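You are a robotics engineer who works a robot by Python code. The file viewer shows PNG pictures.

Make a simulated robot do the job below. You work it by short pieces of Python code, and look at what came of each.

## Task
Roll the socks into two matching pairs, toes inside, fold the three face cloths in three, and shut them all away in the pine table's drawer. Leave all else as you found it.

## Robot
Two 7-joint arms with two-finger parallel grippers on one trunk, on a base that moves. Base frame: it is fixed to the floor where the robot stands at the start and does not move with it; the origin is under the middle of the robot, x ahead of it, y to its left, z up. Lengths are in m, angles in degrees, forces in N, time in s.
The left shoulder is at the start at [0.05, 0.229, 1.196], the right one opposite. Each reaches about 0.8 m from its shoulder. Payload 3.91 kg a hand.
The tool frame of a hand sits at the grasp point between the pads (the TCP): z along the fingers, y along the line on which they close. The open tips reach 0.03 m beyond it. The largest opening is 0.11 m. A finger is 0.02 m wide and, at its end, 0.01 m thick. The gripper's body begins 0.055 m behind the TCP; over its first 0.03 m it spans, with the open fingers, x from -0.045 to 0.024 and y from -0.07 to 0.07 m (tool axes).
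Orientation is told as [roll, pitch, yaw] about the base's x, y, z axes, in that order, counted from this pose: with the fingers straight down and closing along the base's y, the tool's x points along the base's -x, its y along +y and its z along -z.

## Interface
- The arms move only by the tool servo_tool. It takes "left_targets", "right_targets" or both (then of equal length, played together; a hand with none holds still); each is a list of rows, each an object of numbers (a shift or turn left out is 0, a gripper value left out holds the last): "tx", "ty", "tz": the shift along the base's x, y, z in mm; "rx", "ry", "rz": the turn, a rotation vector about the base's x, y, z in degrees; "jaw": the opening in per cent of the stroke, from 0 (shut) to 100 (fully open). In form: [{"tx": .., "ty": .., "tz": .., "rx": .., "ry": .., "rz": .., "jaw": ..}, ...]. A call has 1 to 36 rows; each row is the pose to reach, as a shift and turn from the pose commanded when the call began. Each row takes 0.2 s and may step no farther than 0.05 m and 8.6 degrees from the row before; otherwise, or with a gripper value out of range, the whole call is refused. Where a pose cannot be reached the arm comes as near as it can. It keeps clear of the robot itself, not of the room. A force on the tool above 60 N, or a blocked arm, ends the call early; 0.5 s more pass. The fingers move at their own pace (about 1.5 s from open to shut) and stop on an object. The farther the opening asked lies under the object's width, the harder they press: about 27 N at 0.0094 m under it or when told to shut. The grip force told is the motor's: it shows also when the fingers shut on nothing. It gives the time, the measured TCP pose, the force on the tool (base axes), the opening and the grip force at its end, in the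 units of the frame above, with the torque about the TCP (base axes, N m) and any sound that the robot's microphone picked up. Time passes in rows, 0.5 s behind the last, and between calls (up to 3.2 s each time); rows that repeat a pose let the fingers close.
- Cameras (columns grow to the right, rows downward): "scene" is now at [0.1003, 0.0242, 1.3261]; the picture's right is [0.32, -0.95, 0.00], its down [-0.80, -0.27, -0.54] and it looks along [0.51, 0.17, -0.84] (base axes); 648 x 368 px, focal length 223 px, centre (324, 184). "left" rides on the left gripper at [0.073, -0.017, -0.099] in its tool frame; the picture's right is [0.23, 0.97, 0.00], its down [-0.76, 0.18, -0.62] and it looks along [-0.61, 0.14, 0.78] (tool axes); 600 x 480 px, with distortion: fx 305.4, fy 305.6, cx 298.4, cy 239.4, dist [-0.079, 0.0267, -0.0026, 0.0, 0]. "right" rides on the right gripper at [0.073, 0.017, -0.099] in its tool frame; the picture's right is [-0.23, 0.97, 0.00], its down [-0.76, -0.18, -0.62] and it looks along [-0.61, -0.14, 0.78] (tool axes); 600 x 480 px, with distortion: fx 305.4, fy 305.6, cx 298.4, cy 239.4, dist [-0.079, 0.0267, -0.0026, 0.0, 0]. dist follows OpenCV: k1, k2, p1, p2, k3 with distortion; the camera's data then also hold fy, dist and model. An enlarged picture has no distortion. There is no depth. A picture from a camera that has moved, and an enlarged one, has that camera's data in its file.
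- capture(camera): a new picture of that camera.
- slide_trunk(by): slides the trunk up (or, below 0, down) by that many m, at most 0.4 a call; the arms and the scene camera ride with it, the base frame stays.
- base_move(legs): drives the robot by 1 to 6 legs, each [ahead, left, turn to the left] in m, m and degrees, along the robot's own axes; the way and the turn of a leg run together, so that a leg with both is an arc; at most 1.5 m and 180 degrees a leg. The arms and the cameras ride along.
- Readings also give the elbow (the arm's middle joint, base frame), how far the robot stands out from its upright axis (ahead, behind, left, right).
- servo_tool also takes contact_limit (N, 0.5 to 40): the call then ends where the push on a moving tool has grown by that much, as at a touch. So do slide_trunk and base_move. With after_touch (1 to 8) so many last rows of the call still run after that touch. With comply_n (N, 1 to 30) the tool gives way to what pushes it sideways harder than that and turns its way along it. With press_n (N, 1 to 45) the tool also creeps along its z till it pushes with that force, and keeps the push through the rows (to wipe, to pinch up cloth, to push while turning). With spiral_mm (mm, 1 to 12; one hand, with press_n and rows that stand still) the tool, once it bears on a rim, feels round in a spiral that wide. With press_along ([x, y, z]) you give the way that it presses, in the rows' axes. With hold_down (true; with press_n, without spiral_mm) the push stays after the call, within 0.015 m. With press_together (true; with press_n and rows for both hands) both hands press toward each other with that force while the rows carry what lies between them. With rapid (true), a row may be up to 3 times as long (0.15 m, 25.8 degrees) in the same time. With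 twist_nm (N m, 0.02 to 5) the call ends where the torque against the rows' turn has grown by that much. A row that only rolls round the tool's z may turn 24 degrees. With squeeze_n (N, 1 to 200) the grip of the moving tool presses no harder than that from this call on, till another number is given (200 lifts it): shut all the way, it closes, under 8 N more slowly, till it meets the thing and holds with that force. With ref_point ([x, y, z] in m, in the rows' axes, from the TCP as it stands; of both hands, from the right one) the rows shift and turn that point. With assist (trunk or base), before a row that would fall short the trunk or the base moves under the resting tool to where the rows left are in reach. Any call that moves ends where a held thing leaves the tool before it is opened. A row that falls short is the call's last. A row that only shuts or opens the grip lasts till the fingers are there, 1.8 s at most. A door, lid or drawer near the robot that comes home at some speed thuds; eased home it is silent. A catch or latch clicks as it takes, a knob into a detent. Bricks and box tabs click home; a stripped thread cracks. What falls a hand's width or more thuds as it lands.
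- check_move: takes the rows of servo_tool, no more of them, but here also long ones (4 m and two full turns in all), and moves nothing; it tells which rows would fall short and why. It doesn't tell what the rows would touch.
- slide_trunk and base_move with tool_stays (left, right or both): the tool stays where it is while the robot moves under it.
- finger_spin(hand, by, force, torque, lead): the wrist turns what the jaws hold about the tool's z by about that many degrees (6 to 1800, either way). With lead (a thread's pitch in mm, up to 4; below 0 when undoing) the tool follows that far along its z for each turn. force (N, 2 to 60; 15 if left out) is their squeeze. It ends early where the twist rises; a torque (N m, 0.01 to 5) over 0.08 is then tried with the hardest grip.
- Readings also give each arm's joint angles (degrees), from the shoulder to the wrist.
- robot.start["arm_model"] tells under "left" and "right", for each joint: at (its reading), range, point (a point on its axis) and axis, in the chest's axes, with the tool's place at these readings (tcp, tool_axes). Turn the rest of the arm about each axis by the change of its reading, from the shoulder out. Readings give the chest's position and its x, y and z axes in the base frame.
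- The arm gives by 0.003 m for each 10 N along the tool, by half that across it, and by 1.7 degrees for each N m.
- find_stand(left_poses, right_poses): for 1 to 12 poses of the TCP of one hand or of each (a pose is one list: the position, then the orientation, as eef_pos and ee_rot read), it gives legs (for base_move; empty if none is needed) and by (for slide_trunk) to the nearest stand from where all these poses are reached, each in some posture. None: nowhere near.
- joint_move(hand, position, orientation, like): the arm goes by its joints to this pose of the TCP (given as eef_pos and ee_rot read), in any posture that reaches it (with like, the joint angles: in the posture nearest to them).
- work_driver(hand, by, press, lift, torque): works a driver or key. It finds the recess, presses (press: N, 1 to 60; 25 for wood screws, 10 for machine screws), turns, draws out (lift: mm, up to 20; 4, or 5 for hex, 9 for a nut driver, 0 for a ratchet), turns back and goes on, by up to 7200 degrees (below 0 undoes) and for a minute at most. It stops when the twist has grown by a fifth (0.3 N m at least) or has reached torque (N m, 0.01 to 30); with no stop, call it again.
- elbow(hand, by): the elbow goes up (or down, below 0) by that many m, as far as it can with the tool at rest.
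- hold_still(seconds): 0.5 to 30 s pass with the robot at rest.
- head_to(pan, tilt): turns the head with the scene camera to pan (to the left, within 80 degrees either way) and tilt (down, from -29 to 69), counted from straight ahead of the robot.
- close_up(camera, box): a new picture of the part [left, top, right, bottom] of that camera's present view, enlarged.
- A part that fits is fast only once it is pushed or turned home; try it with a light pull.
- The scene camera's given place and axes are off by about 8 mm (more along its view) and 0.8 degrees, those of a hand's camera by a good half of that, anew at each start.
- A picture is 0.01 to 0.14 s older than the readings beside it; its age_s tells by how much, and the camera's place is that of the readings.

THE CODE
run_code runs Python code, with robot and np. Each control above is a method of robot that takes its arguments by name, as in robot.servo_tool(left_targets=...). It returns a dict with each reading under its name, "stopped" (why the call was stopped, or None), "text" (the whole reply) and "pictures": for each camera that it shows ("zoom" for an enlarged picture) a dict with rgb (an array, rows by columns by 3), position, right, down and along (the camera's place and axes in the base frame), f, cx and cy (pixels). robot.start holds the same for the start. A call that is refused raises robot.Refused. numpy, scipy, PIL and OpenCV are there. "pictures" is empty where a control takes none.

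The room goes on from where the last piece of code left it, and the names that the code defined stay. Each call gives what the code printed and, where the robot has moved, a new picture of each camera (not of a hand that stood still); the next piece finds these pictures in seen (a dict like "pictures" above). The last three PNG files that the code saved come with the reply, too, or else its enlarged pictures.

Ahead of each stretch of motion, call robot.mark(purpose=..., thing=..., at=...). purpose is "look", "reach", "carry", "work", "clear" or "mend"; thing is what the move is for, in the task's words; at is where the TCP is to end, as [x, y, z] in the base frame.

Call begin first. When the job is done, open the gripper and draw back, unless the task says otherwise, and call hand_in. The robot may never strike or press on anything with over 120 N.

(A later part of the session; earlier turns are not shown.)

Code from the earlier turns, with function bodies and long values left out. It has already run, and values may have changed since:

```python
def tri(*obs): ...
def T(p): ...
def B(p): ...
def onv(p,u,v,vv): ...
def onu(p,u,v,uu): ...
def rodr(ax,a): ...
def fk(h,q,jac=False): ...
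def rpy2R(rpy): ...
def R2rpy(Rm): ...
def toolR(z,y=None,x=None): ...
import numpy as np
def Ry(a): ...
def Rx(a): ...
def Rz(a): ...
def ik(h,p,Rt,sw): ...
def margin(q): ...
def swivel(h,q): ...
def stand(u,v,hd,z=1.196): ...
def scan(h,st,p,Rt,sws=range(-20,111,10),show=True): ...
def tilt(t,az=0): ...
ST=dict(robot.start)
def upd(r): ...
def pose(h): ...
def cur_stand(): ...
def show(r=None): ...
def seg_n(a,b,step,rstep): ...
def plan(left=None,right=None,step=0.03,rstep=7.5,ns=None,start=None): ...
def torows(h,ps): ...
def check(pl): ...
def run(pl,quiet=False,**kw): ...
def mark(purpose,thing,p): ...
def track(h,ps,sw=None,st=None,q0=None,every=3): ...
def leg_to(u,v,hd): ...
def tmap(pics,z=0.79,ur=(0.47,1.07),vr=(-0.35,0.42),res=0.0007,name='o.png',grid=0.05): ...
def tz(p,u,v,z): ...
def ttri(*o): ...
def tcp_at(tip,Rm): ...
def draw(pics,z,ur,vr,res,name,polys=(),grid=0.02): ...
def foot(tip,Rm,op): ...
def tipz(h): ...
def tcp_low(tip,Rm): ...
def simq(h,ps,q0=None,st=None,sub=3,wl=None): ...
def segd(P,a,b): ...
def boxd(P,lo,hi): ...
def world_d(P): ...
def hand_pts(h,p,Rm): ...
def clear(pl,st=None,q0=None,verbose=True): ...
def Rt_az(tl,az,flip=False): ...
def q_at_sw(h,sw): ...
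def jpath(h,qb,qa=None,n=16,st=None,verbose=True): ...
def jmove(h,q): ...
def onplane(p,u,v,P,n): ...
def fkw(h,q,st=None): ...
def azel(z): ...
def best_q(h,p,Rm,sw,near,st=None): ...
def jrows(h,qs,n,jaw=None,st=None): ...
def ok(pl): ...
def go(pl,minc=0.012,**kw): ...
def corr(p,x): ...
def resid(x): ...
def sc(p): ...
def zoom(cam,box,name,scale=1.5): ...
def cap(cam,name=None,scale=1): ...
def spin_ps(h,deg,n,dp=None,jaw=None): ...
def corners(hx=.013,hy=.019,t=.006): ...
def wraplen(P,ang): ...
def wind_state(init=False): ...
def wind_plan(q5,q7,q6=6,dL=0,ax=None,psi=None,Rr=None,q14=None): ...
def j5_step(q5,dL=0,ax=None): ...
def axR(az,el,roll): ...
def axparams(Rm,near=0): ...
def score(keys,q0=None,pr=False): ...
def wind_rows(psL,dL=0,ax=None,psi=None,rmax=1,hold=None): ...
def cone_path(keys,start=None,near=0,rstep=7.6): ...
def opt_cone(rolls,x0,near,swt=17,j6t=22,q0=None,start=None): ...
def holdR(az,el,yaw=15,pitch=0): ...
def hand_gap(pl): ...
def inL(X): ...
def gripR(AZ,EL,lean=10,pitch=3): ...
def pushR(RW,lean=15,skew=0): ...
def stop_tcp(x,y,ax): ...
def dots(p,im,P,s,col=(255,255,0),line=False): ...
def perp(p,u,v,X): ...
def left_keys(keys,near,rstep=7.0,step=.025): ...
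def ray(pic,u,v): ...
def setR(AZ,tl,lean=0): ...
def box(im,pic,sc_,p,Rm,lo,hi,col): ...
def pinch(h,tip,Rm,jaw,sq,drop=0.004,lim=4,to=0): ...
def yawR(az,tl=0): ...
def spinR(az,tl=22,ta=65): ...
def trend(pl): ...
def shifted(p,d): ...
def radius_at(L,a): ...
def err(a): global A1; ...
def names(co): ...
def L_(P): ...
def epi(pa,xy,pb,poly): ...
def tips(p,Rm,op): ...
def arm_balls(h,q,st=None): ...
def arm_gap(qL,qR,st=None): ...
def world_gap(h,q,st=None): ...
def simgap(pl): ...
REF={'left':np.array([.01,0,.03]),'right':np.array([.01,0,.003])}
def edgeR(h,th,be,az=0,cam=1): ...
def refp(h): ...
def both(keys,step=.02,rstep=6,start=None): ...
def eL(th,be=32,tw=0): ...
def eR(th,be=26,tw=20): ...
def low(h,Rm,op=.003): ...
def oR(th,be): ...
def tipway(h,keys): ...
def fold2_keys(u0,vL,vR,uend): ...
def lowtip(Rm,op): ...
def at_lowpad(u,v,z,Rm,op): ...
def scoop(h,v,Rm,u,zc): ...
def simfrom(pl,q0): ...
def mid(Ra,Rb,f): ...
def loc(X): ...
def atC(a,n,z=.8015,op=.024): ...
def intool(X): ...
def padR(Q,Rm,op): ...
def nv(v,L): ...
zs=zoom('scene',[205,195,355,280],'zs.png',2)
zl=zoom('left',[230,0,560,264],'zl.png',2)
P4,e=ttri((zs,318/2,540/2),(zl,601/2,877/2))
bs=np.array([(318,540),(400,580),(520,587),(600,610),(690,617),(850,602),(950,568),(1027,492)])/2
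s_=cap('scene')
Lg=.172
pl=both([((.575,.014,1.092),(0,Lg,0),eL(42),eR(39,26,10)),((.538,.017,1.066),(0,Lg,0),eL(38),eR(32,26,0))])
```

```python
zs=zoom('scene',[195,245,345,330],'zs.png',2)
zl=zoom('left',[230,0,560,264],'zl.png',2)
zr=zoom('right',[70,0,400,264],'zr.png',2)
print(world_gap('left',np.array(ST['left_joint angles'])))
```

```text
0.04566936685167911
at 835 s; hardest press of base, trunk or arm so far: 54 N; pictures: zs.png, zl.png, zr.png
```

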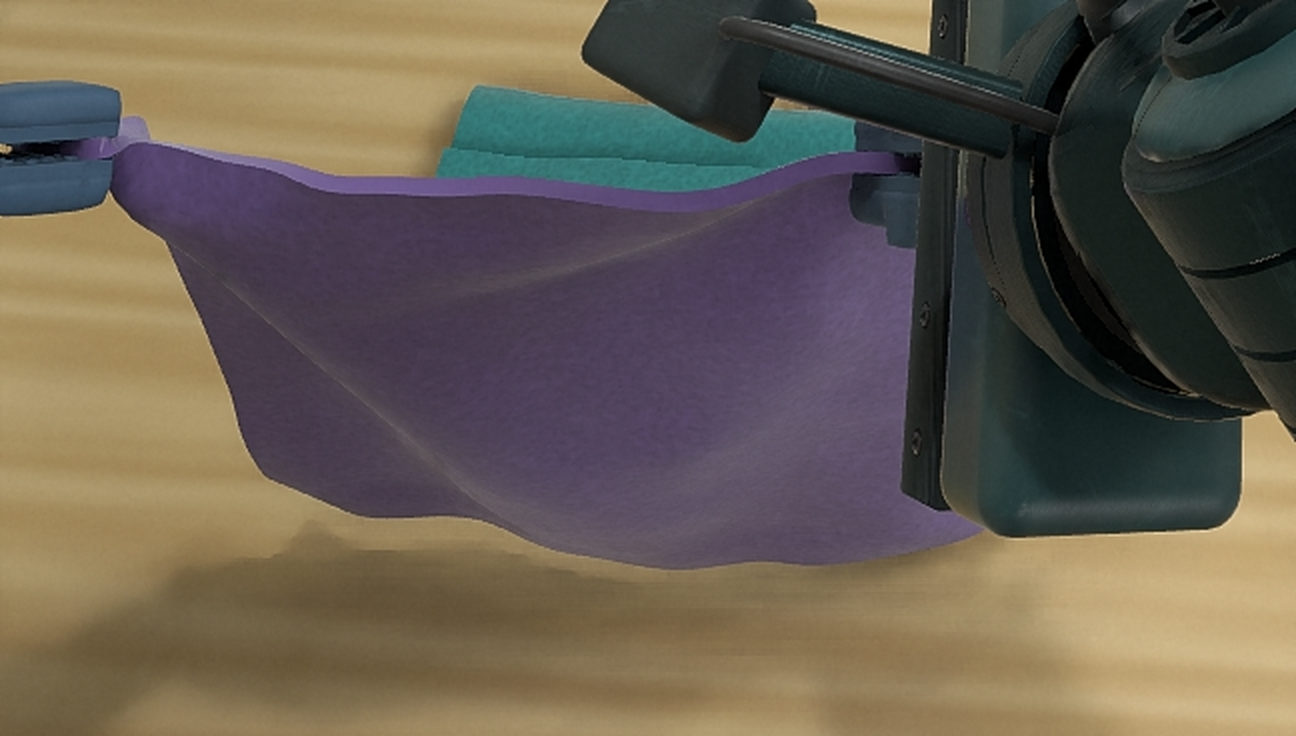

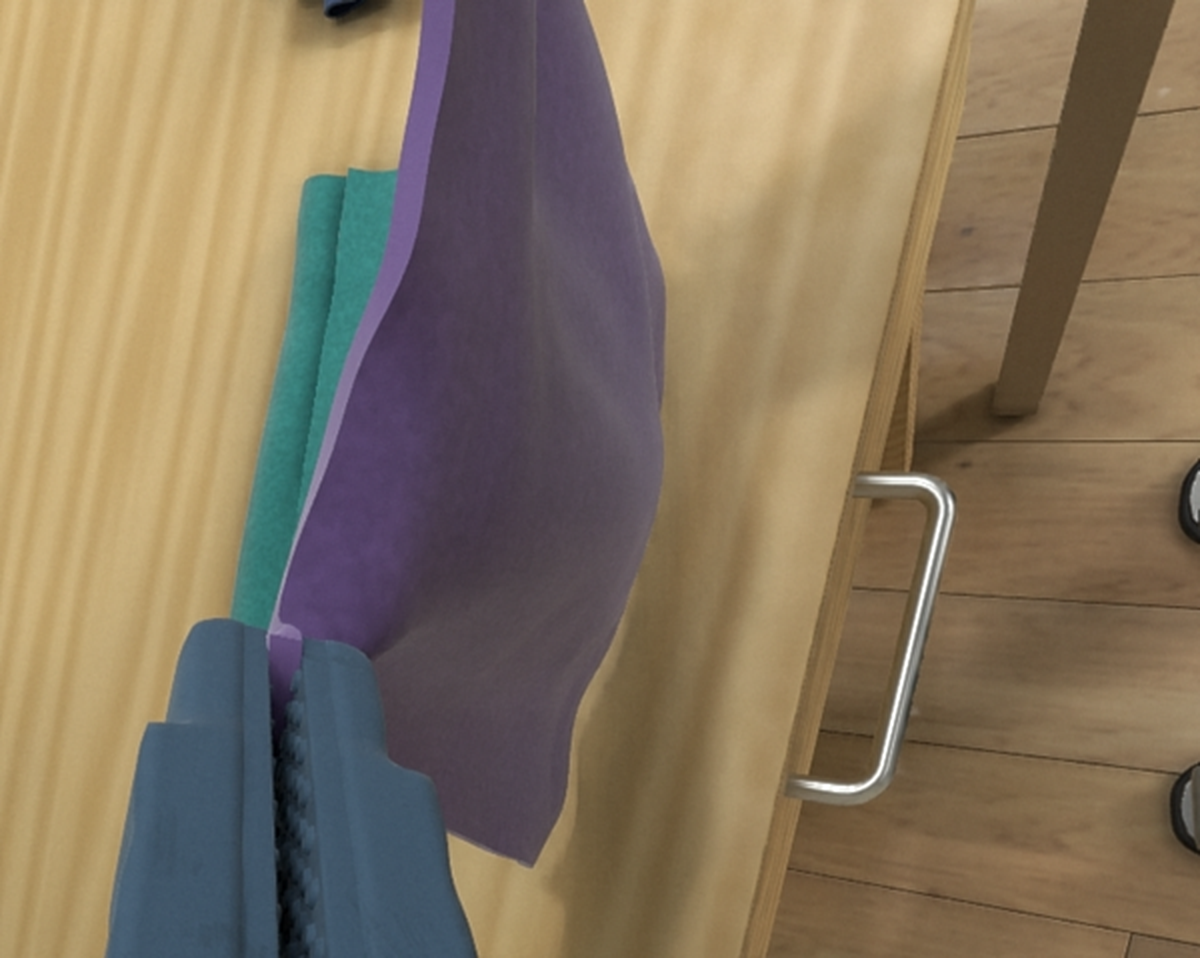

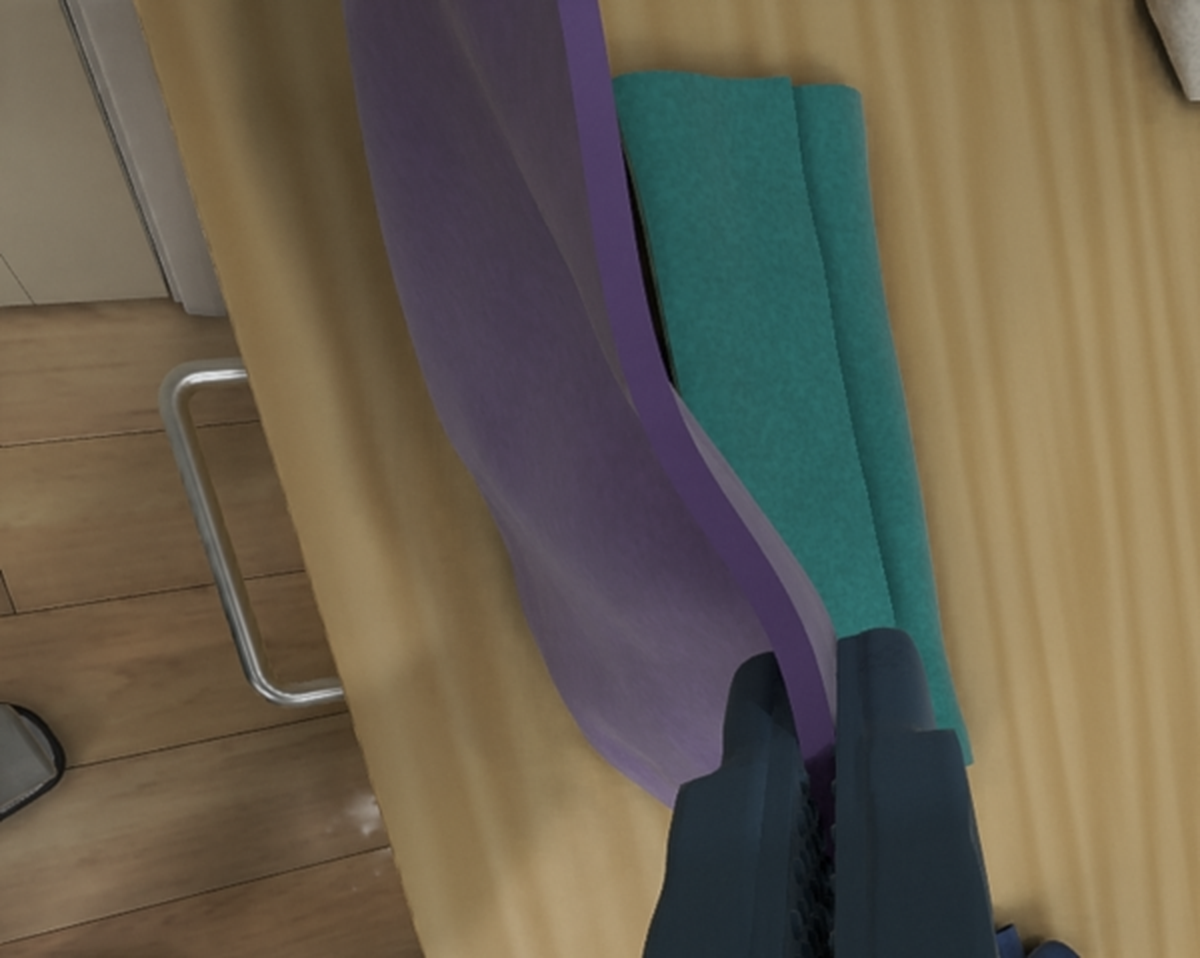

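```python
print('P4',ttri((zs,265/2,476/2),(zl,533/2,867/2)), tz(zs,265/2,476/2,.835).round(3))
for xy in [(360,517),(480,520),(560,552),(680,569),(800,566),(900,555),(985,532)]: print(xy,tz(zs,xy[0]/2,xy[1]/2,.812).round(3))
for xy in [(662,470),(665,290),(585,0)]: print('L',xy,tz(zl,xy[0]/2,xy[1]/2,.812).round(3))
for xy in [(520,600),(590,740),(670,806)]: print('R',xy,tz(zr,xy[0]/2,xy[1]/2,.812).round(3))
```

```text
P4 (array([0.5468, 0.132 , 0.8724]), np.float64(0.001)) [0.562 0.149 0.835]
(360, 517) [0.56  0.124 0.812]
(480, 520) [0.561 0.086 0.812]
(560, 552) [0.553 0.059 0.812]
(680, 569) [0.549 0.02  0.812]
(800, 566) [ 0.552 -0.017  0.812]
(900, 555) [ 0.556 -0.047  0.812]
(985, 532) [ 0.564 -0.073  0.812]
L (662, 470) [ 0.551 -0.006  0.812]
L (665, 290) [ 0.564 -0.066  0.812]
L (585, 0) [ 0.614 -0.168  0.812]
R (520, 600) [ 0.558 -0.023  0.812]
R (590, 740) [ 0.569 -0.072  0.812]
R (670, 806) [ 0.591 -0.101  0.812]
at 835 s; hardest press of base, trunk or arm so far: 54 N; pictures: none, as the robot has not moved
```

```python
keys=[((.536,.017,1.052),(0,Lg,0),eL(38),eR(32,26,0)),((.59,.017,1.022),(0,Lg,0),eL(40),eR(36,26,0)),((.625,.017,.982),(0,Lg,0),eL(40),eR(38,26,0))]
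pl=both(keys,step=.014)
simgap(pl)
r=go(pl,minc=.03)
```

```text
left clear (0.05, 'fore', 'lever', 0) margin 8 err 0.000 end q [  7  17   1 114  54 -83  82] E [0.24 0.2  0.99]
  right clear (0.16, 'body', 'table', 10) margin 7 err 0.000 end q [  89   26 -123  119   19  -56 -143] E [ 0.58 -0.42  1.26]
  arm gap 0.106 at 10
  left clear (0.05, 'fore', 'lever', 0) margin 8 err 0.000 end q [  7  17   1 114  54 -83  82] E [0.24 0.2  0.99]
  right clear (0.16, 'body', 'table', 10) margin 7 err 0.000 end q [  89   26 -123  119   19  -56 -143] E [ 0.58 -0.42  1.26]
11 rows; every row is in reach
left p [0.6121 0.1273 0.9972] z [ 0.54 -0.53 -0.65] x [-0.34 -0.85  0.41] open 0.0029 grip 15.2 F [-0.5 -1.7 -1.4] q [  7  18   1 114  54 -83  82] E [0.24  0.207 0.988] sw 19
right p [ 0.6261 -0.0795  0.9803] z [ 0.56  0.44 -0.7 ] x [-0.27  0.9   0.35] open 0.0033 grip 14.1 F [-1.7  1.3 -1.5] q [  89   26 -123  119   18  -56 -142] E [ 0.582 -0.417  1.262] sw 109
t 837.4 chest [ 0.1909 -0.1304  1.2785] hd [0.2177, -0.0772, 25.6] out [0.49, 0.3, 0.38, 0.42]
  > left joints allow a turn about the tool's z of: [270.0, -90.0]
  > right joints allow a turn about the tool's z of: [300.0, -60.0]
  > hardest press of base, trunk or arm so far: 54 N
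  > stops so far: 1
at 837 s; hardest press of base, trunk or arm so far: 54 N; pictures: scene, right, left
```

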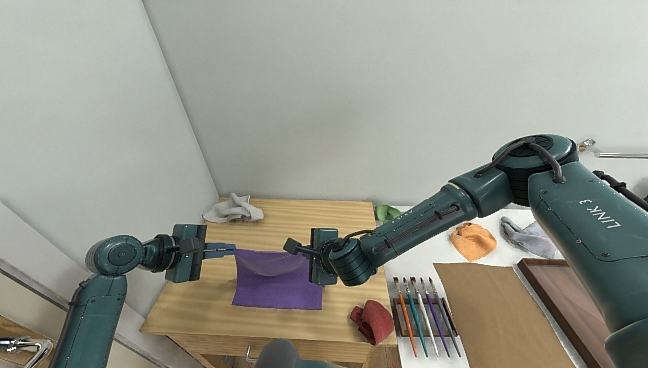

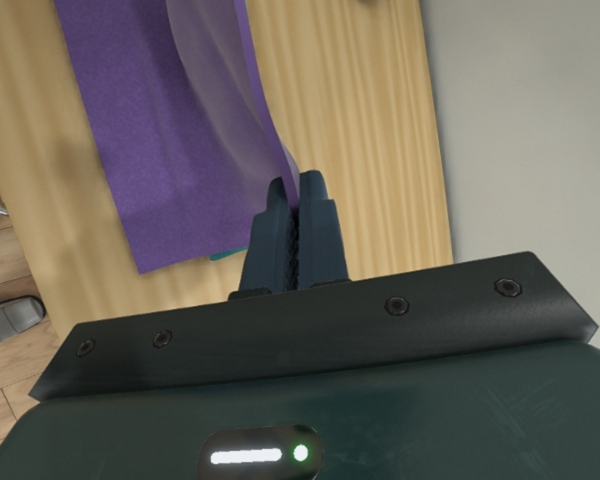

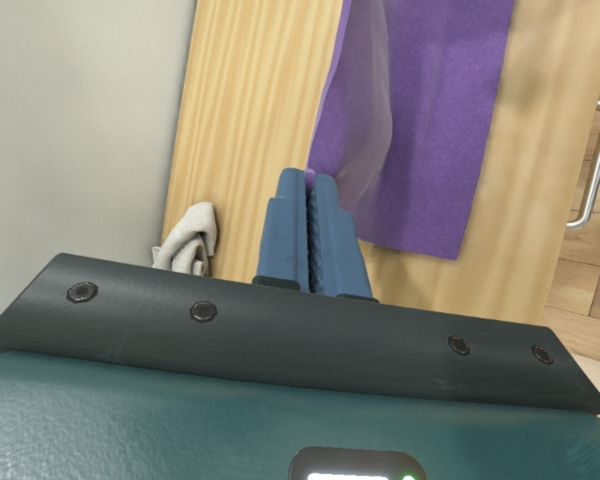

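```python
zs=zoom('scene',[205,240,345,319],'zs.png',2)
pl_=seen['left']; pr_=seen['right']
print('L',tz(pl_,456,260,.804).round(3),tz(pl_,515,0,.804).round(3),tz(pl_,360,239,.812).round(3))
print('R',tz(pr_,140,274,.804).round(3),tz(pr_,55,0,.804).round(3),tz(pr_,210,259,.812).round(3),tz(pr_,210,255,.818).round(3))
```

```text
L [0.565 0.135 0.804] [ 0.565 -0.088  0.804] [0.654 0.135 0.812]
R [ 0.569 -0.108  0.804] [0.569 0.103 0.804] [ 0.627 -0.112  0.812] [ 0.627 -0.108  0.818]
at 838 s; hardest press of base, trunk or arm so far: 54 N; pictures: zs.png
```

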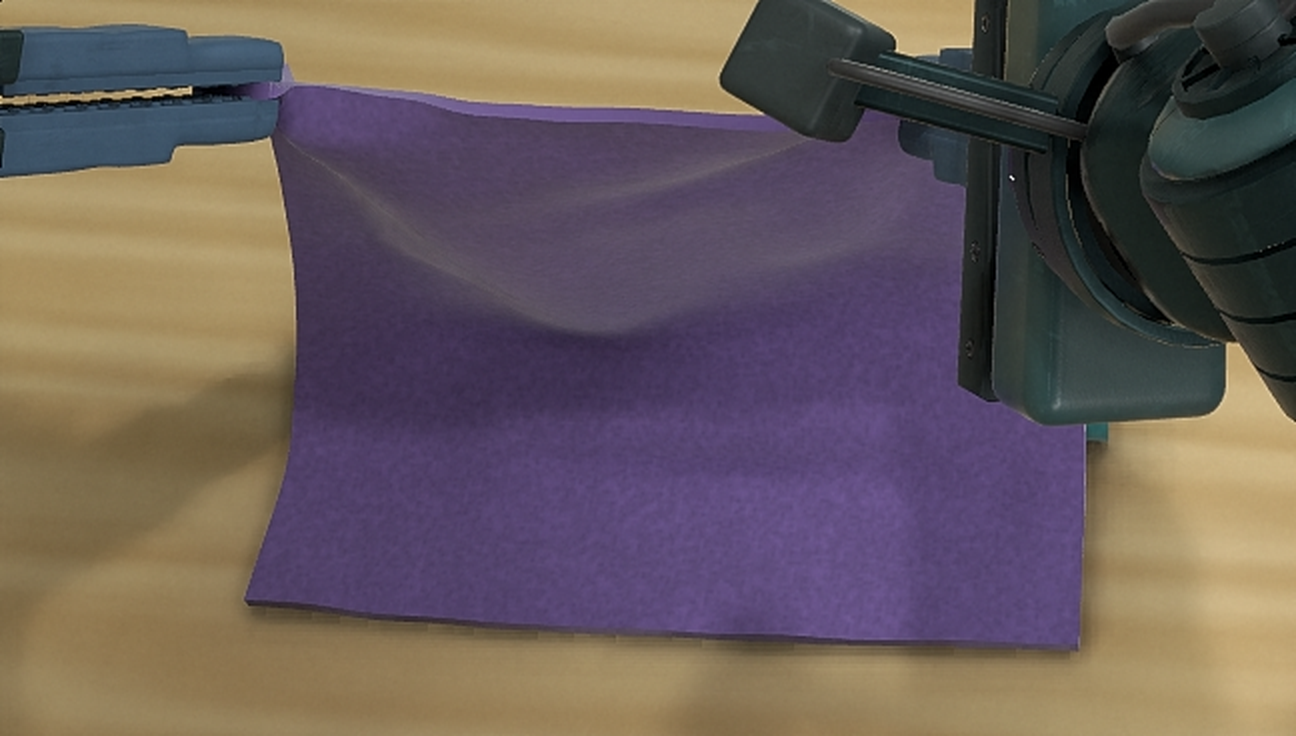

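```python
RLf=eL(30,26); RRf=eR(30,22,12)
keys=[((.655,.017,.955),(0,Lg,0),eL(38,30),eR(36,25,3)),((.686,.017,.915),(0,Lg,0),eL(33,28),eR(32,23,8)),((.686,.017,.878),(0,Lg,0),RLf,RRf)]
pl=both(keys,step=.014)
# last leg by the fingertips
def endpose(h,Rm,utip,vref,zlow):
    p=np.zeros(3); p[0]=utip-.03*Rm[0,2]; p[1]=vref-(Rm@REF[h])[1]; p[2]=zlow-lowtip(Rm,.003)[2]; return p
eLp=endpose('left',RLf,.666,.017+Lg/2,.825); eRp=endpose('right',RRf,.691,.017-Lg/2,.828)
print(eLp,eRp,eLp+RLf@REF['left'],eRp+RRf@REF['right'])
p2=plan(left=[(eLp,RLf,0)],right=[(eRp,RRf,0)],step=.01,start={h:pl[h][-1][:2] for h in pl})
pl={h:pl[h]+p2[h] for h in pl}
simgap(pl); hand_gap(pl)
r=go(pl,minc=.025)
print(tipz('left'),tipz('right'))
```

```text
[0.6525 0.1251 0.8579] [ 0.6771 -0.0792  0.8612] [0.6638 0.103  0.8383] [ 0.6785 -0.069   0.863 ]
  left clear (0.048, 'body', 'table', 14) margin 33 err 0.000 end q [ 12  13  -7  87  44 -71  77] E [0.27 0.19 0.99]
  right clear (0.056, 'body', 'table', 14) margin 24 err 0.000 end q [  76   21 -123   92   25  -40 -139] E [ 0.58 -0.39  1.19]
  arm gap 0.087 at 9
hand gap 0.093 14
  left clear (0.048, 'body', 'table', 14) margin 33 err 0.000 end q [ 12  13  -7  87  44 -71  77] E [0.27 0.19 0.99]
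  right clear (0.056, 'body', 'table', 14) margin 24 err 0.000 end q [  76   21 -123   92   25  -40 -139] E [ 0.58 -0.39  1.19]
15 rows; every row is in reach
left p [0.6518 0.1251 0.8577] z [ 0.45 -0.44 -0.78] x [-0.22 -0.9   0.38] open 0.0029 grip 15.6 F [-0.3 -2.1 -0.7] q [ 11  13  -7  88  44 -71  77] E [0.267 0.185 0.986] sw 18
right p [ 0.677  -0.0783  0.862 ] z [ 0.46  0.37 -0.81] x [-0.    0.91  0.42] open 0.0033 grip 14.3 F [-1.5  2.1 -1.7] q [  76   20 -123   92   25  -40 -139] E [ 0.578 -0.388  1.197] sw 109
t 841.4 chest [ 0.191  -0.1303  1.2785] hd [0.2177, -0.0772, 25.6] out [0.54, 0.3, 0.36, 0.39]
  > left joints allow a turn about the tool's z of: [270.0, -80.0]
  > right joints allow a turn about the tool's z of: [280.0, -60.0]
  > hardest press of base, trunk or arm so far: 54 N
  > stops so far: 1
0.8248560096219325 0.8287584285409251
at 841 s; hardest press of base, trunk or arm so far: 54 N; pictures: scene, right, left
```

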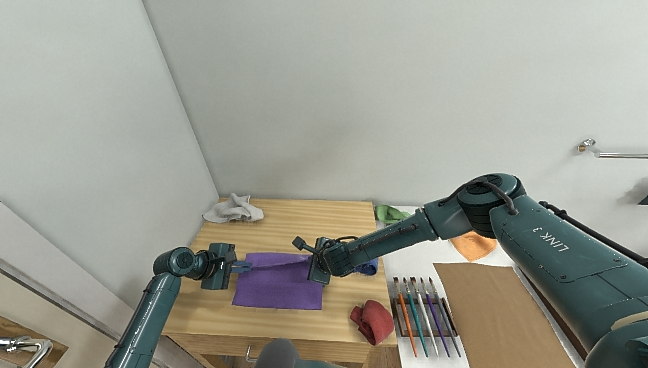

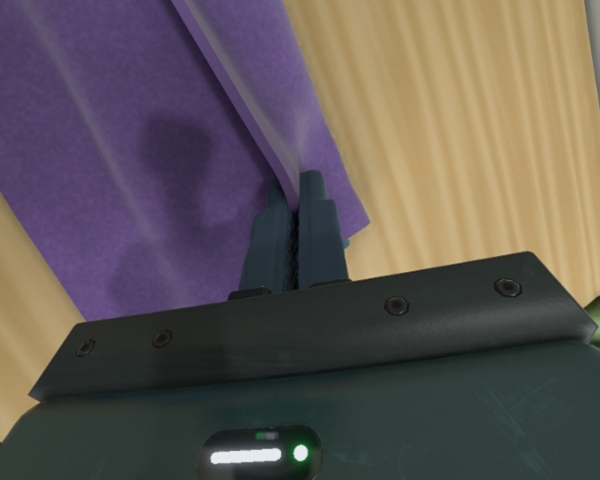

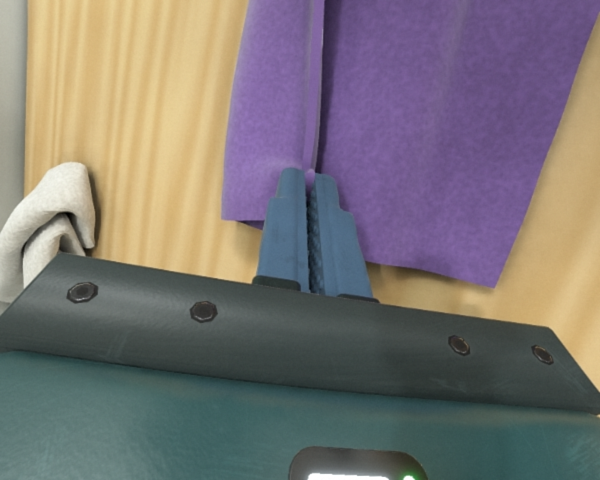

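```python
pl_=seen['left']; pr_=seen['right']
print('L fold',[tz(pl_,x,y,.832).round(3) for x,y in ((223,217),(228,120),(250,0))],'near',[tz(pl_,x,y,.804).round(3) for x,y in ((496,288),(597,10))])
print('R fold',[tz(pr_,x,y,.832).round(3) for x,y in ((370,221),(325,120),(283,0))],'near',[tz(pr_,x,y,.804).round(3) for x,y in ((85,320),(0,195))])
zs=zoom('scene',[205,240,345,319],'zs.png',2)
zl=zoom('left',[190,80,440,280],'zl.png',2)
```

```text
L fold [array([0.708, 0.133, 0.832]), array([0.716, 0.081, 0.832]), array([0.715, 0.021, 0.832])] near [array([0.565, 0.134, 0.804]), array([0.565, 0.01 , 0.804])]
R fold [array([ 0.725, -0.098,  0.832]), array([ 0.721, -0.039,  0.832]), array([0.724, 0.02 , 0.832])] near [array([ 0.567, -0.082,  0.804]), array([ 0.566, -0.011,  0.804])]
at 841 s; hardest press of base, trunk or arm so far: 54 N; pictures: zs.png, zl.png
```

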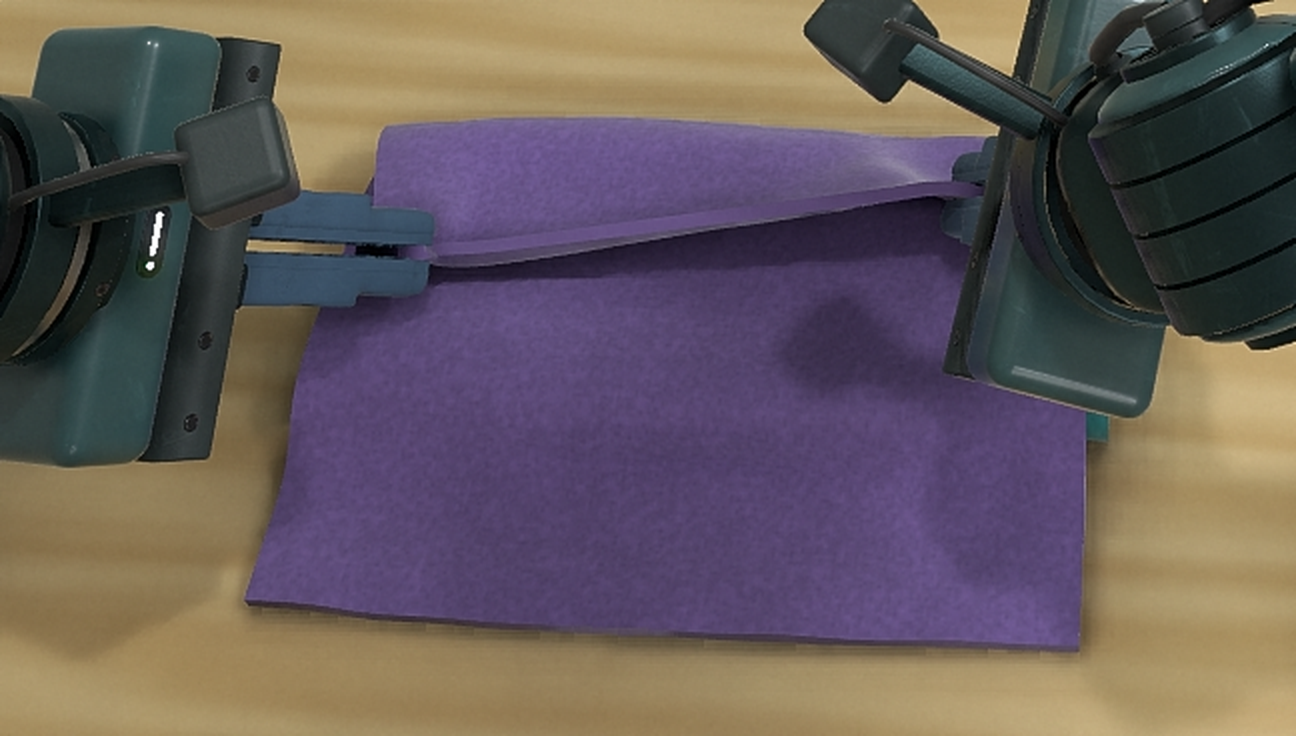

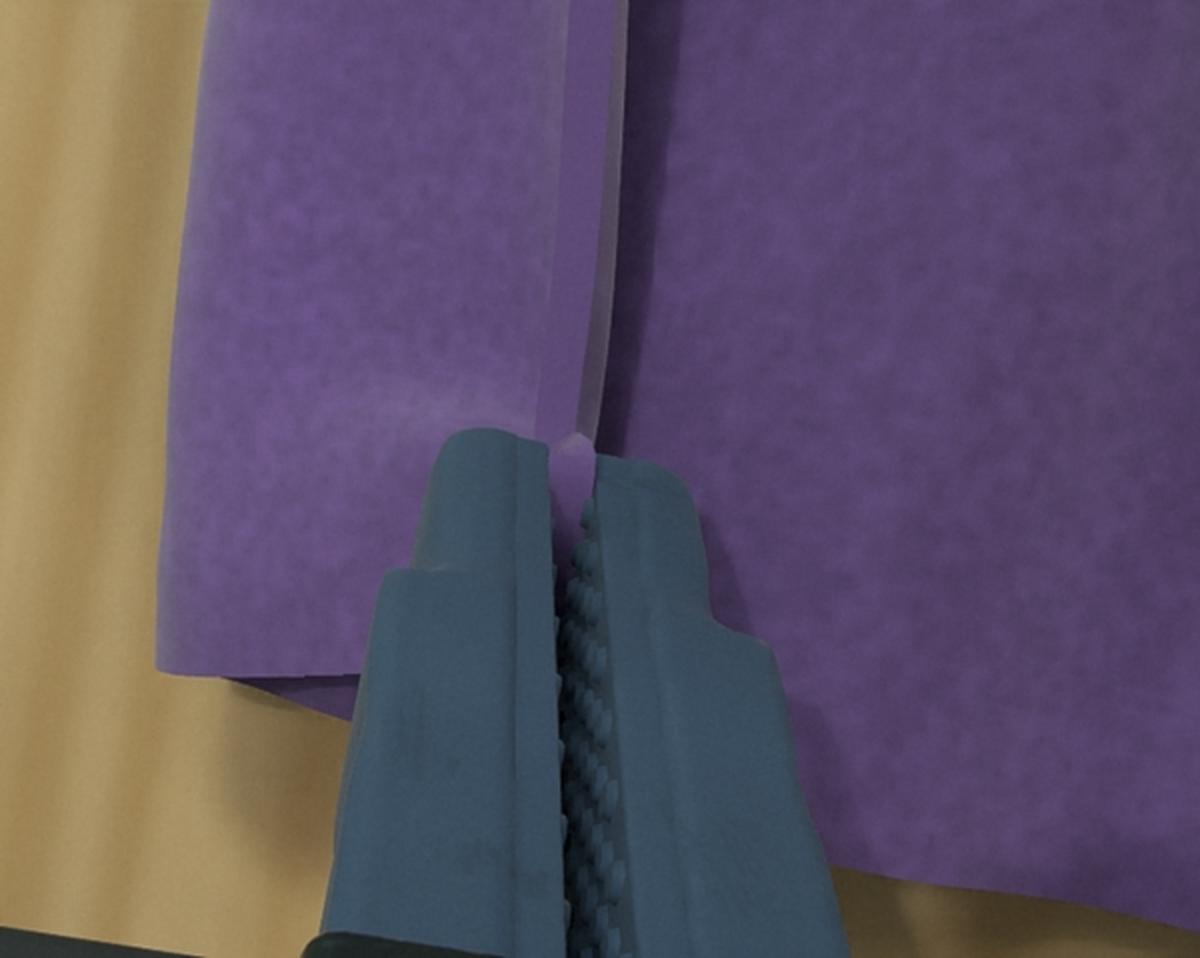

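```python
for xy in [(385,127),(480,121),(600,118),(750,125),(880,136),(990,138)]: print('fold',tz(zs,xy[0]/2,xy[1]/2,.831).round(3))
for xy in [(246,603),(500,625),(800,640),(1079,650)]: print('near',tz(zs,xy[0]/2,xy[1]/2,.802).round(3))
print('teal near right',tz(zs,1107/2,442/2,.81).round(3))
print(T(zs['position']).round(3),T(pl_['position']).round(3),T(pr_['position']).round(3))
zr=zoom('right',[290,150,410,246],'zr.png',2)
```

```text
fold [0.708 0.139 0.831]
fold [0.712 0.107 0.831]
fold [0.715 0.066 0.831]
fold [0.714 0.014 0.831]
fold [ 0.712 -0.031  0.831]
fold [ 0.713 -0.069  0.831]
near [0.564 0.142 0.802]
near [0.561 0.065 0.802]
near [ 0.56  -0.025  0.802]
near [ 0.561 -0.107  0.802]
teal near right [ 0.619 -0.113  0.81 ]
[ 0.301 -0.122  1.448] [0.606 0.102 0.971] [ 0.647 -0.052  0.979]
at 841 s; hardest press of base, trunk or arm so far: 54 N; pictures: zr.png
```

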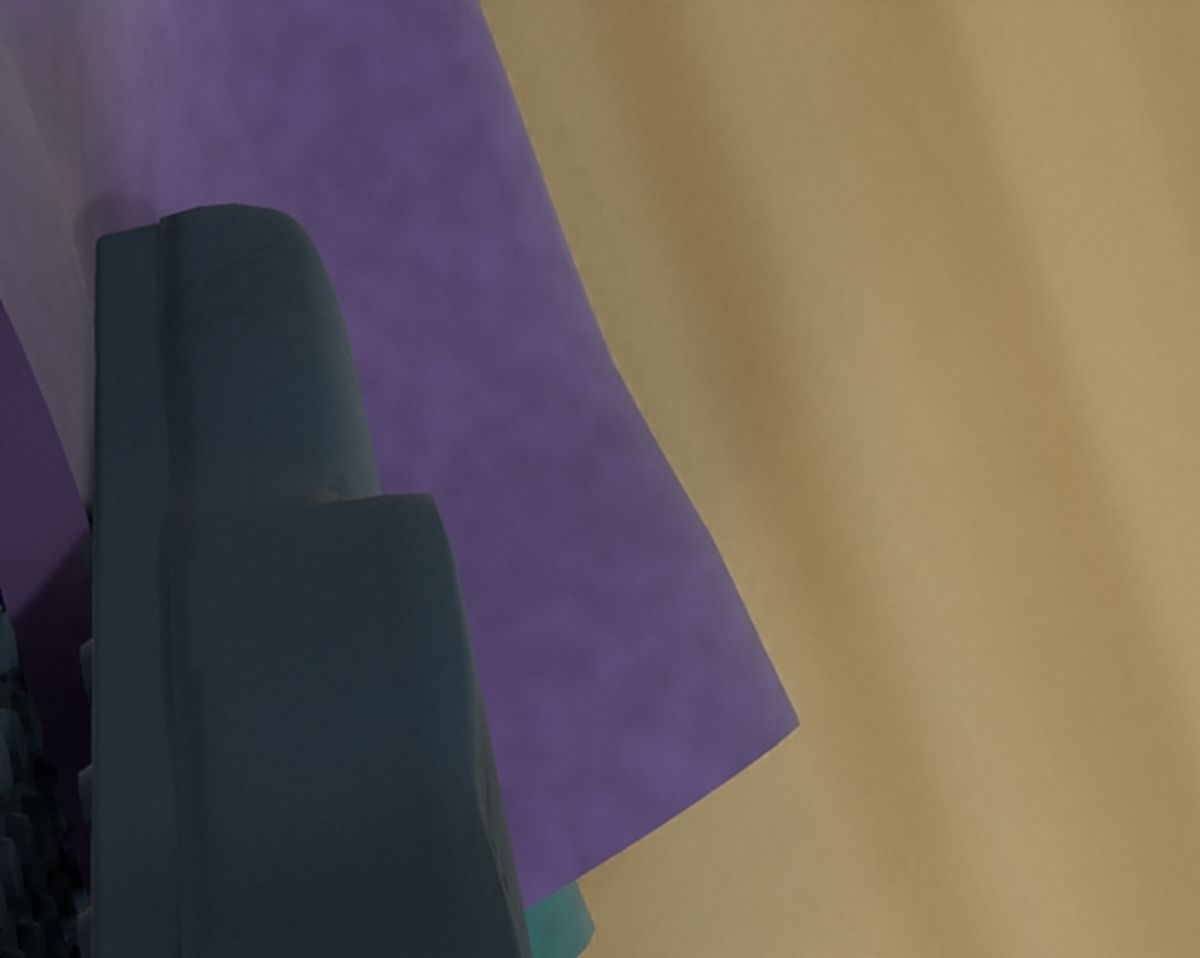

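```python
pL,RL=pose('left'); pR,RR=pose('right')
def tp(u,v,z,Rm): return tcp_at((u,v,z),Rm)
arc=[(.587,.806,4),(.592,.84,4),(.615,.868,0),(.645,.878,-4),(.672,.868,-8),(.683,.84,-10)]
for nm,fR in (('in',lambda t:eR(t,12,0)),('out',lambda t:oR(t,12))):
    Lw=[(pL+[.004,.003,.016],RL,40),(pL+[-.005,.01,.06],RL,40),((.60,.125,.90),eL(15,15),30),(tp(.57,.11,.82,eL(4,8)),eL(4,8),30)]+[(tp(u,.11,z,eL(t,8)),eL(t,8),0) for u,z,t in arc]
    Rm_=eR(15,17,6) if nm=='in' else eR(15,17,95)
    Rw_=[(pR+[0,-.003,.016],RR,40),(pR+[-.005,-.01,.06],RR,40),((.62,-.11,.92),Rm_,30),(tp(.57,-.075,.82,fR(4)),fR(4),30)]+[(tp(u,-.075,z,fR(t)),fR(t),0) for u,z,t in arc]
    pl=plan(left=Lw,right=Rw_); print(nm); simgap(pl); hand_gap(pl)
    w,o=clear(pl,verbose=False)
    for x,y in list(zip(o['left'],o['right']))[::4]: print('   ',np.round(x[0]).astype(int),np.round(y[0]).astype(int),round(swivel('right',y[0])))
```

```text
in
  left clear (0.06, 'fore', 'lever', 2) margin 6 err 0.001 end q [  43    4  -22   51   27 -101   96] E [0.42 0.16 1.07]
  right clear (0.073, 'body', 'table', 0) margin 3 err 0.226 end q [ 107   22 -141  119   87  -31 -168] E [ 0.58 -0.4   1.35]
  arm gap 0.009 at 12
hand gap 0.029 10
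    [ 13  14  -7  89  44 -73  78] [  79   22 -123   95   27  -41 -140] 109
    [ 12  16 -10 101  37 -89  93] [  90   24 -126  107   45  -42 -148] 114
    [ 11  15 -17 100  27 -97 101] [  86   15 -130  101   61  -40 -157] 116
    [  16   14  -19   96   26 -101  102] [  87   13 -130   97   71  -39 -166] 118
    [  32    9  -20   79   28 -109  101] [ 107   22 -141  117   87  -31 -168] 131
    [  43    4  -22   51   27 -101   96] [ 107   22 -141  119   87  -31 -168] 130
out
  left clear (0.06, 'fore', 'lever', 2) margin 6 err 0.000 end q [  43    4  -22   51   27 -101   96] E [0.42 0.16 1.07]
  right clear (0.073, 'body', 'table', 0) margin 24 err 0.001 end q [ 56  14 -74  62  73 -76 -36] E [ 0.54 -0.36  1.11]
  arm gap 0.047 at 31
hand gap 0.065 32
    [ 13  14  -7  89  44 -73  78] [  79   22 -123   95   27  -41 -140] 109
    [ 12  16  -7  98  43 -82  85] [  82   26 -119  104   35  -48 -132] 106
    [ 12  16  -9 101  38 -87  90] [  77   29 -111  106   41  -55 -113] 98
    [ 12  16 -11 102  35 -91  95] [  71   32 -103  107   47  -59  -92] 91
    [ 12  16 -14 102  31 -94  98] [ 65  31 -97 107  48 -63 -68] 84
    [ 11  16 -16 101  29 -96 100] [ 57  28 -92 103  47 -68 -42] 77
    [ 11  15 -18  99  27 -97 101] [ 50  25 -86 100  47 -71 -18] 69
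    [ 15  14 -19  94  25 -98 101] [ 48  23 -82  95  49 -71  -9] 66
    [  28   10  -20   85   28 -108  102] [ 54  22 -77  89  63 -77 -17] 67
    [  41    5  -22   58   27 -104   98] [ 56  15 -74  67  72 -77 -33] 66
at 841 s; hardest press of base, trunk or arm so far: 54 N; pictures: none, as the robot has not moved
```

```python
RLp=eL(4,8); RRp=oR(4,10)
Lw=[(pL+[.004,.001,.004],RL,18),(pL+[.004,.003,.018],RL,42),(pL+[-.002,.01,.06],RL,42),((.61,.125,.905),eL(16,16),34),(tp(.574,.112,.835,RLp),RLp,28)]
Rw_=[(pR+[0,-.001,.004],RR,18),(pR+[0,-.003,.018],RR,42),(pR+[-.002,-.01,.06],RR,42),((.625,-.11,.925),eR(16,17,95),34),(tp(.576,-.077,.835,RRp),RRp,28)]
pl=plan(left=Lw,right=Rw_,ns=[2,3,2,0,0]); simgap(pl); hand_gap(pl)
mark('reach','purple face cloth',tp(.574,.112,.803,RLp))
r=go(pl,minc=.03)
```

```text
left clear (0.049, 'body', 'table', 0) margin 15 err 0.000 end q [  12   15  -19   99   26 -100  102] E [0.27 0.19 0.99]
  right clear (0.059, 'body', 'table', 0) margin 24 err 0.001 end q [ 49  23 -83  98  48 -75  -6] E [ 0.52 -0.41  1.09]
  arm gap 0.046 at 30
hand gap 0.064 30
  left clear (0.049, 'body', 'table', 0) margin 15 err 0.000 end q [  12   15  -19   99   26 -100  102] E [0.27 0.19 0.99]
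  right clear (0.059, 'body', 'table', 0) margin 24 err 0.001 end q [ 49  23 -83  98  48 -75  -6] E [ 0.52 -0.41  1.09]
31 rows; every row is in reach
left p [0.5724 0.1165 0.8652] z [ 0.06 -0.14 -0.99] x [-0.01 -0.99  0.14] open 0.0312 grip 0.1 F [-0.5 -0.2  0.1] q [  13   15  -19   99   26 -101  102] E [0.271 0.192 0.989] sw 22
right p [ 0.574  -0.0827  0.8637] z [ 0.07  0.17 -0.98] x [ 0.   -0.99 -0.17] open 0.0316 grip 0.1 F [-1.   0.7 -1.5] q [ 48  23 -82  98  48 -76  -5] E [ 0.515 -0.41   1.085] sw 66
t 848.1 chest [ 0.191  -0.1303  1.2783] hd [0.2177, -0.0772, 25.6] out [0.48, 0.3, 0.37, 0.39]
  > left joints allow a turn about the tool's z of: [310.0, -80.0]
  > right joints allow a turn about the tool's z of: [210.0, -200.0]
  > hardest press of base, trunk or arm so far: 54 N
  > stops so far: 1
at 848 s; hardest press of base, trunk or arm so far: 54 N; pictures: scene, right, left
```

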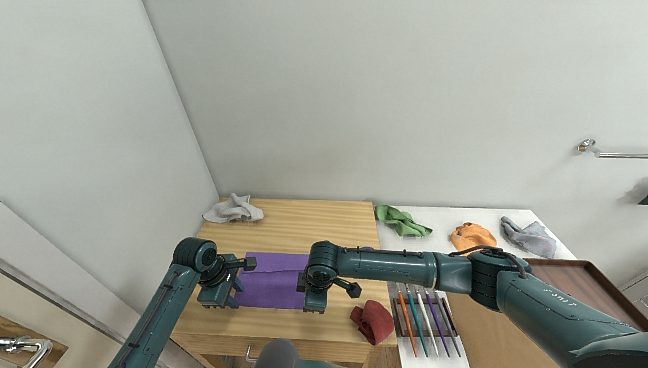

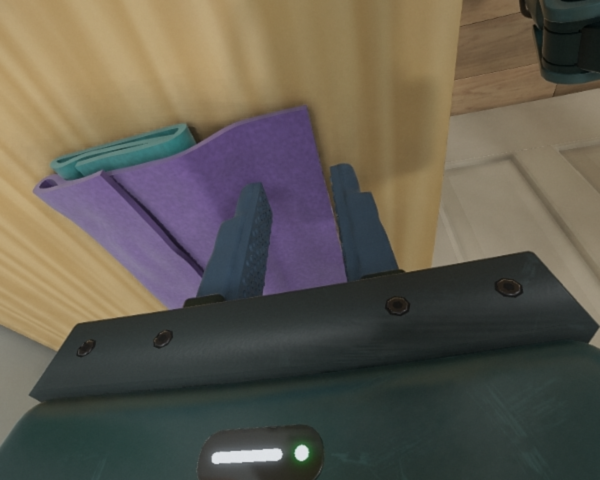

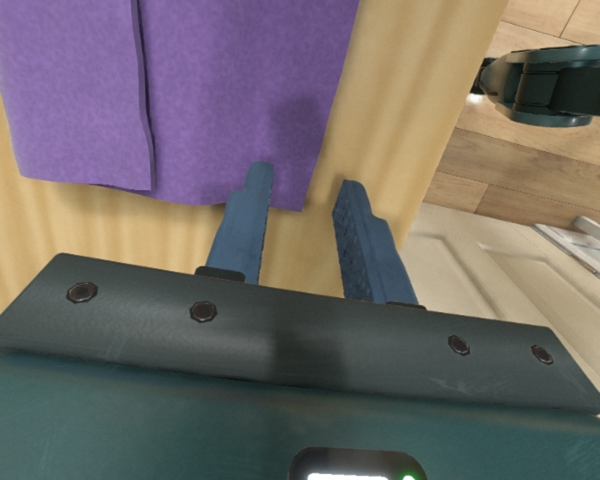

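```python
pl_=seen['left']; pr_=seen['right']
print('L near',[tz(pl_,x,y,.804).round(3) for x,y in ((303,210),(330,110),(358,0))],'flap',[tz(pl_,x,y,.829).round(3) for x,y in ((152,190),(143,100),(133,0))],'fold',[tz(pl_,x,y,.825).round(3) for x,y in ((21,176),(0,95))])
print('R near',[tz(pr_,x,y,.804).round(3) for x,y in ((308,107),(325,180),(344,280))],'flap',[tz(pr_,x,y,.829).round(3) for x,y in ((104,171),(160,228),(203,272))],'fold',[tz(pr_,x,y,.825).round(3) for x,y in ((34,189),(100,243),(165,308))])
zr=zoom('right',[20,40,340,296],'zr.png',2)
zs=zoom('scene',[205,240,345,319],'zs.png',2)
```

```text
L near [array([0.566, 0.133, 0.804]), array([0.566, 0.074, 0.804]), array([0.566, 0.026, 0.804])] flap [array([0.647, 0.129, 0.829]), array([0.651, 0.086, 0.829]), array([0.655, 0.049, 0.829])] fold [array([0.722, 0.14 , 0.825]), array([0.722, 0.099, 0.825])]
R near [array([ 0.566, -0.106,  0.804]), array([ 0.565, -0.061,  0.804]), array([0.567, 0.045, 0.804])] flap [array([ 0.667, -0.11 ,  0.829]), array([ 0.662, -0.067,  0.829]), array([ 0.658, -0.021,  0.829])] fold [array([ 0.72 , -0.107,  0.825]), array([ 0.715, -0.059,  0.825]), array([0.72 , 0.028, 0.825])]
at 848 s; hardest press of base, trunk or arm so far: 54 N; pictures: zr.png, zs.png
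```

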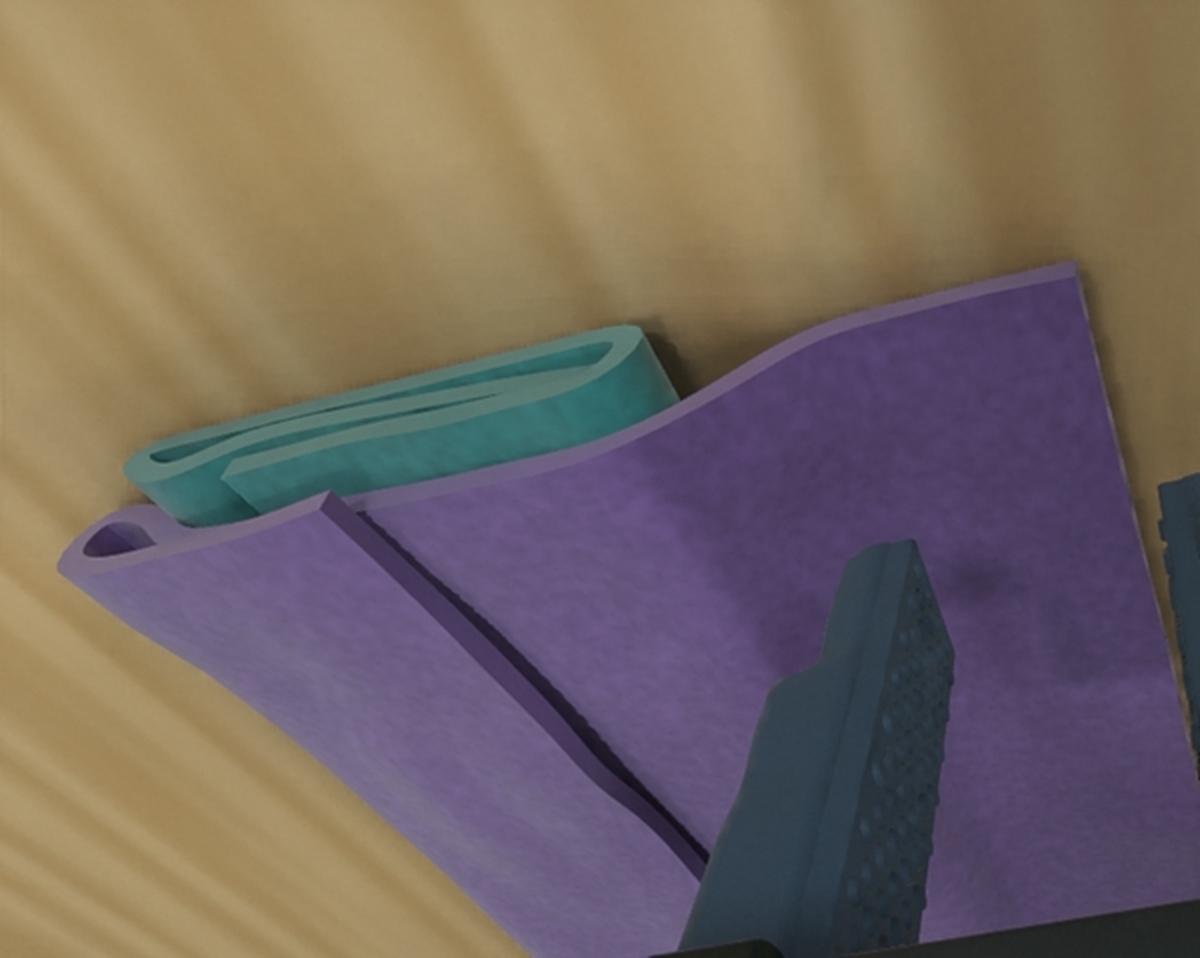

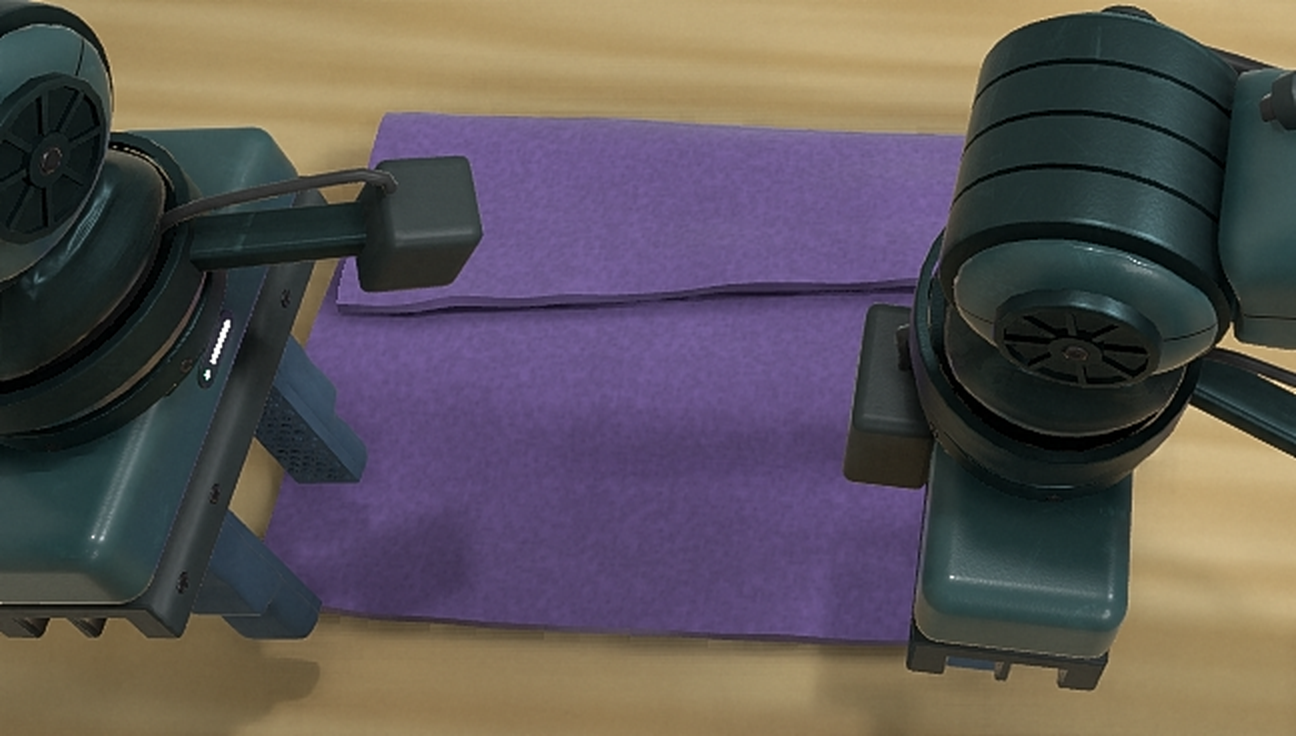

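```python
pts=[(1076,270),(950,295),(830,328),(750,370),(680,408),(600,447),(480,475),(350,503),(250,525),(190,528),(150,513),(110,520),(78,545),(70,565),(100,568),(190,548),(260,525),(328,500)]
P=np.array([onplane(zr,x/2,y/2,(0,-.107,0),(0,1,0)) for x,y in pts]); d=np.r_[0,np.cumsum(np.linalg.norm(np.diff(P,axis=0),axis=1))]
for p,s in zip(P,d): print(p.round(4),round(s,3))
pts=[(630,333),(380,385),(150,452),(135,470),(230,470)]
print([onplane(zr,x/2,y/2,(0,-.114,0),(0,1,0)).round(3) for x,y in pts])
```

```text
[ 0.5663 -0.107   0.8058] 0.0
[ 0.5838 -0.107   0.805 ] 0.018
[ 0.6009 -0.107   0.8069] 0.035
[ 0.6114 -0.107   0.8139] 0.047
[ 0.6201 -0.107   0.8202] 0.058
[ 0.6301 -0.107   0.826 ] 0.07
[ 0.6478 -0.107   0.8268] 0.087
[ 0.6681 -0.107   0.8271] 0.108
[ 0.6844 -0.107   0.8275] 0.124
[ 0.6963 -0.107   0.8248] 0.136
[ 0.7081 -0.107   0.818 ] 0.15
[ 0.7159 -0.107   0.8175] 0.158
[ 0.7178 -0.107   0.823 ] 0.163
[ 0.7152 -0.107   0.8283] 0.169
[ 0.708  -0.107   0.8308] 0.177
[ 0.6927 -0.107   0.8303] 0.192
[ 0.6824 -0.107   0.828 ] 0.203
[ 0.6728 -0.107   0.8251] 0.213
[array([ 0.626, -0.114,  0.811]), array([ 0.667, -0.114,  0.809]), array([ 0.704, -0.114,  0.814]), array([ 0.703, -0.114,  0.818]), array([ 0.683, -0.114,  0.825])]
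at 848 s; hardest press of base, trunk or arm so far: 54 N; pictures: none, as the robot has not moved
```

```python
for nm,z,L in (('flap',.827,[(338,305),(600,296),(900,281)]),('fold',.828,[(385,113),(620,119),(900,133)]),('near',.803,[(330,612),(600,628),(900,641)])):
    print(nm,[tz(zs,x/2,y/2,z).round(3) for x,y in L])
print('flap corner',ttri((zs,338/2,305/2),(pl_,152,190)))
print('flap right', epi(zs,(900/2,281/2),pr_,[(104,171),(160,228),(203,272)]))
print([tz(zr,x/2,y/2,z).round(3) for x,y,z in ((1076,270,.803),(328,500,.826),(328,500,.822),(60,565,.822),(60,565,.818),(640,330,.806),(125,470,.81))], T(zr['position']).round(3))
```

```text
flap [array([0.645, 0.136, 0.827]), array([0.651, 0.052, 0.827]), array([ 0.661, -0.044,  0.827])]
fold [array([0.715, 0.142, 0.828]), array([0.717, 0.06 , 0.828]), array([ 0.715, -0.038,  0.828])]
near [array([0.562, 0.116, 0.803]), array([0.561, 0.035, 0.803]), array([ 0.561, -0.054,  0.803])]
flap corner (array([0.6706, 0.1548, 0.7791]), np.float64(0.0008))
flap right (array([ 0.6596, -0.0443,  0.8293]), np.float64(0.0001))
[array([ 0.567, -0.106,  0.803]), array([ 0.672, -0.108,  0.826]), array([ 0.676, -0.105,  0.822]), array([ 0.725, -0.104,  0.822]), array([ 0.731, -0.102,  0.818]), array([ 0.627, -0.112,  0.806]), array([ 0.715, -0.111,  0.81 ])] [ 0.551 -0.172  0.947]
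at 848 s; hardest press of base, trunk or arm so far: 54 N; pictures: none, as the robot has not moved
```

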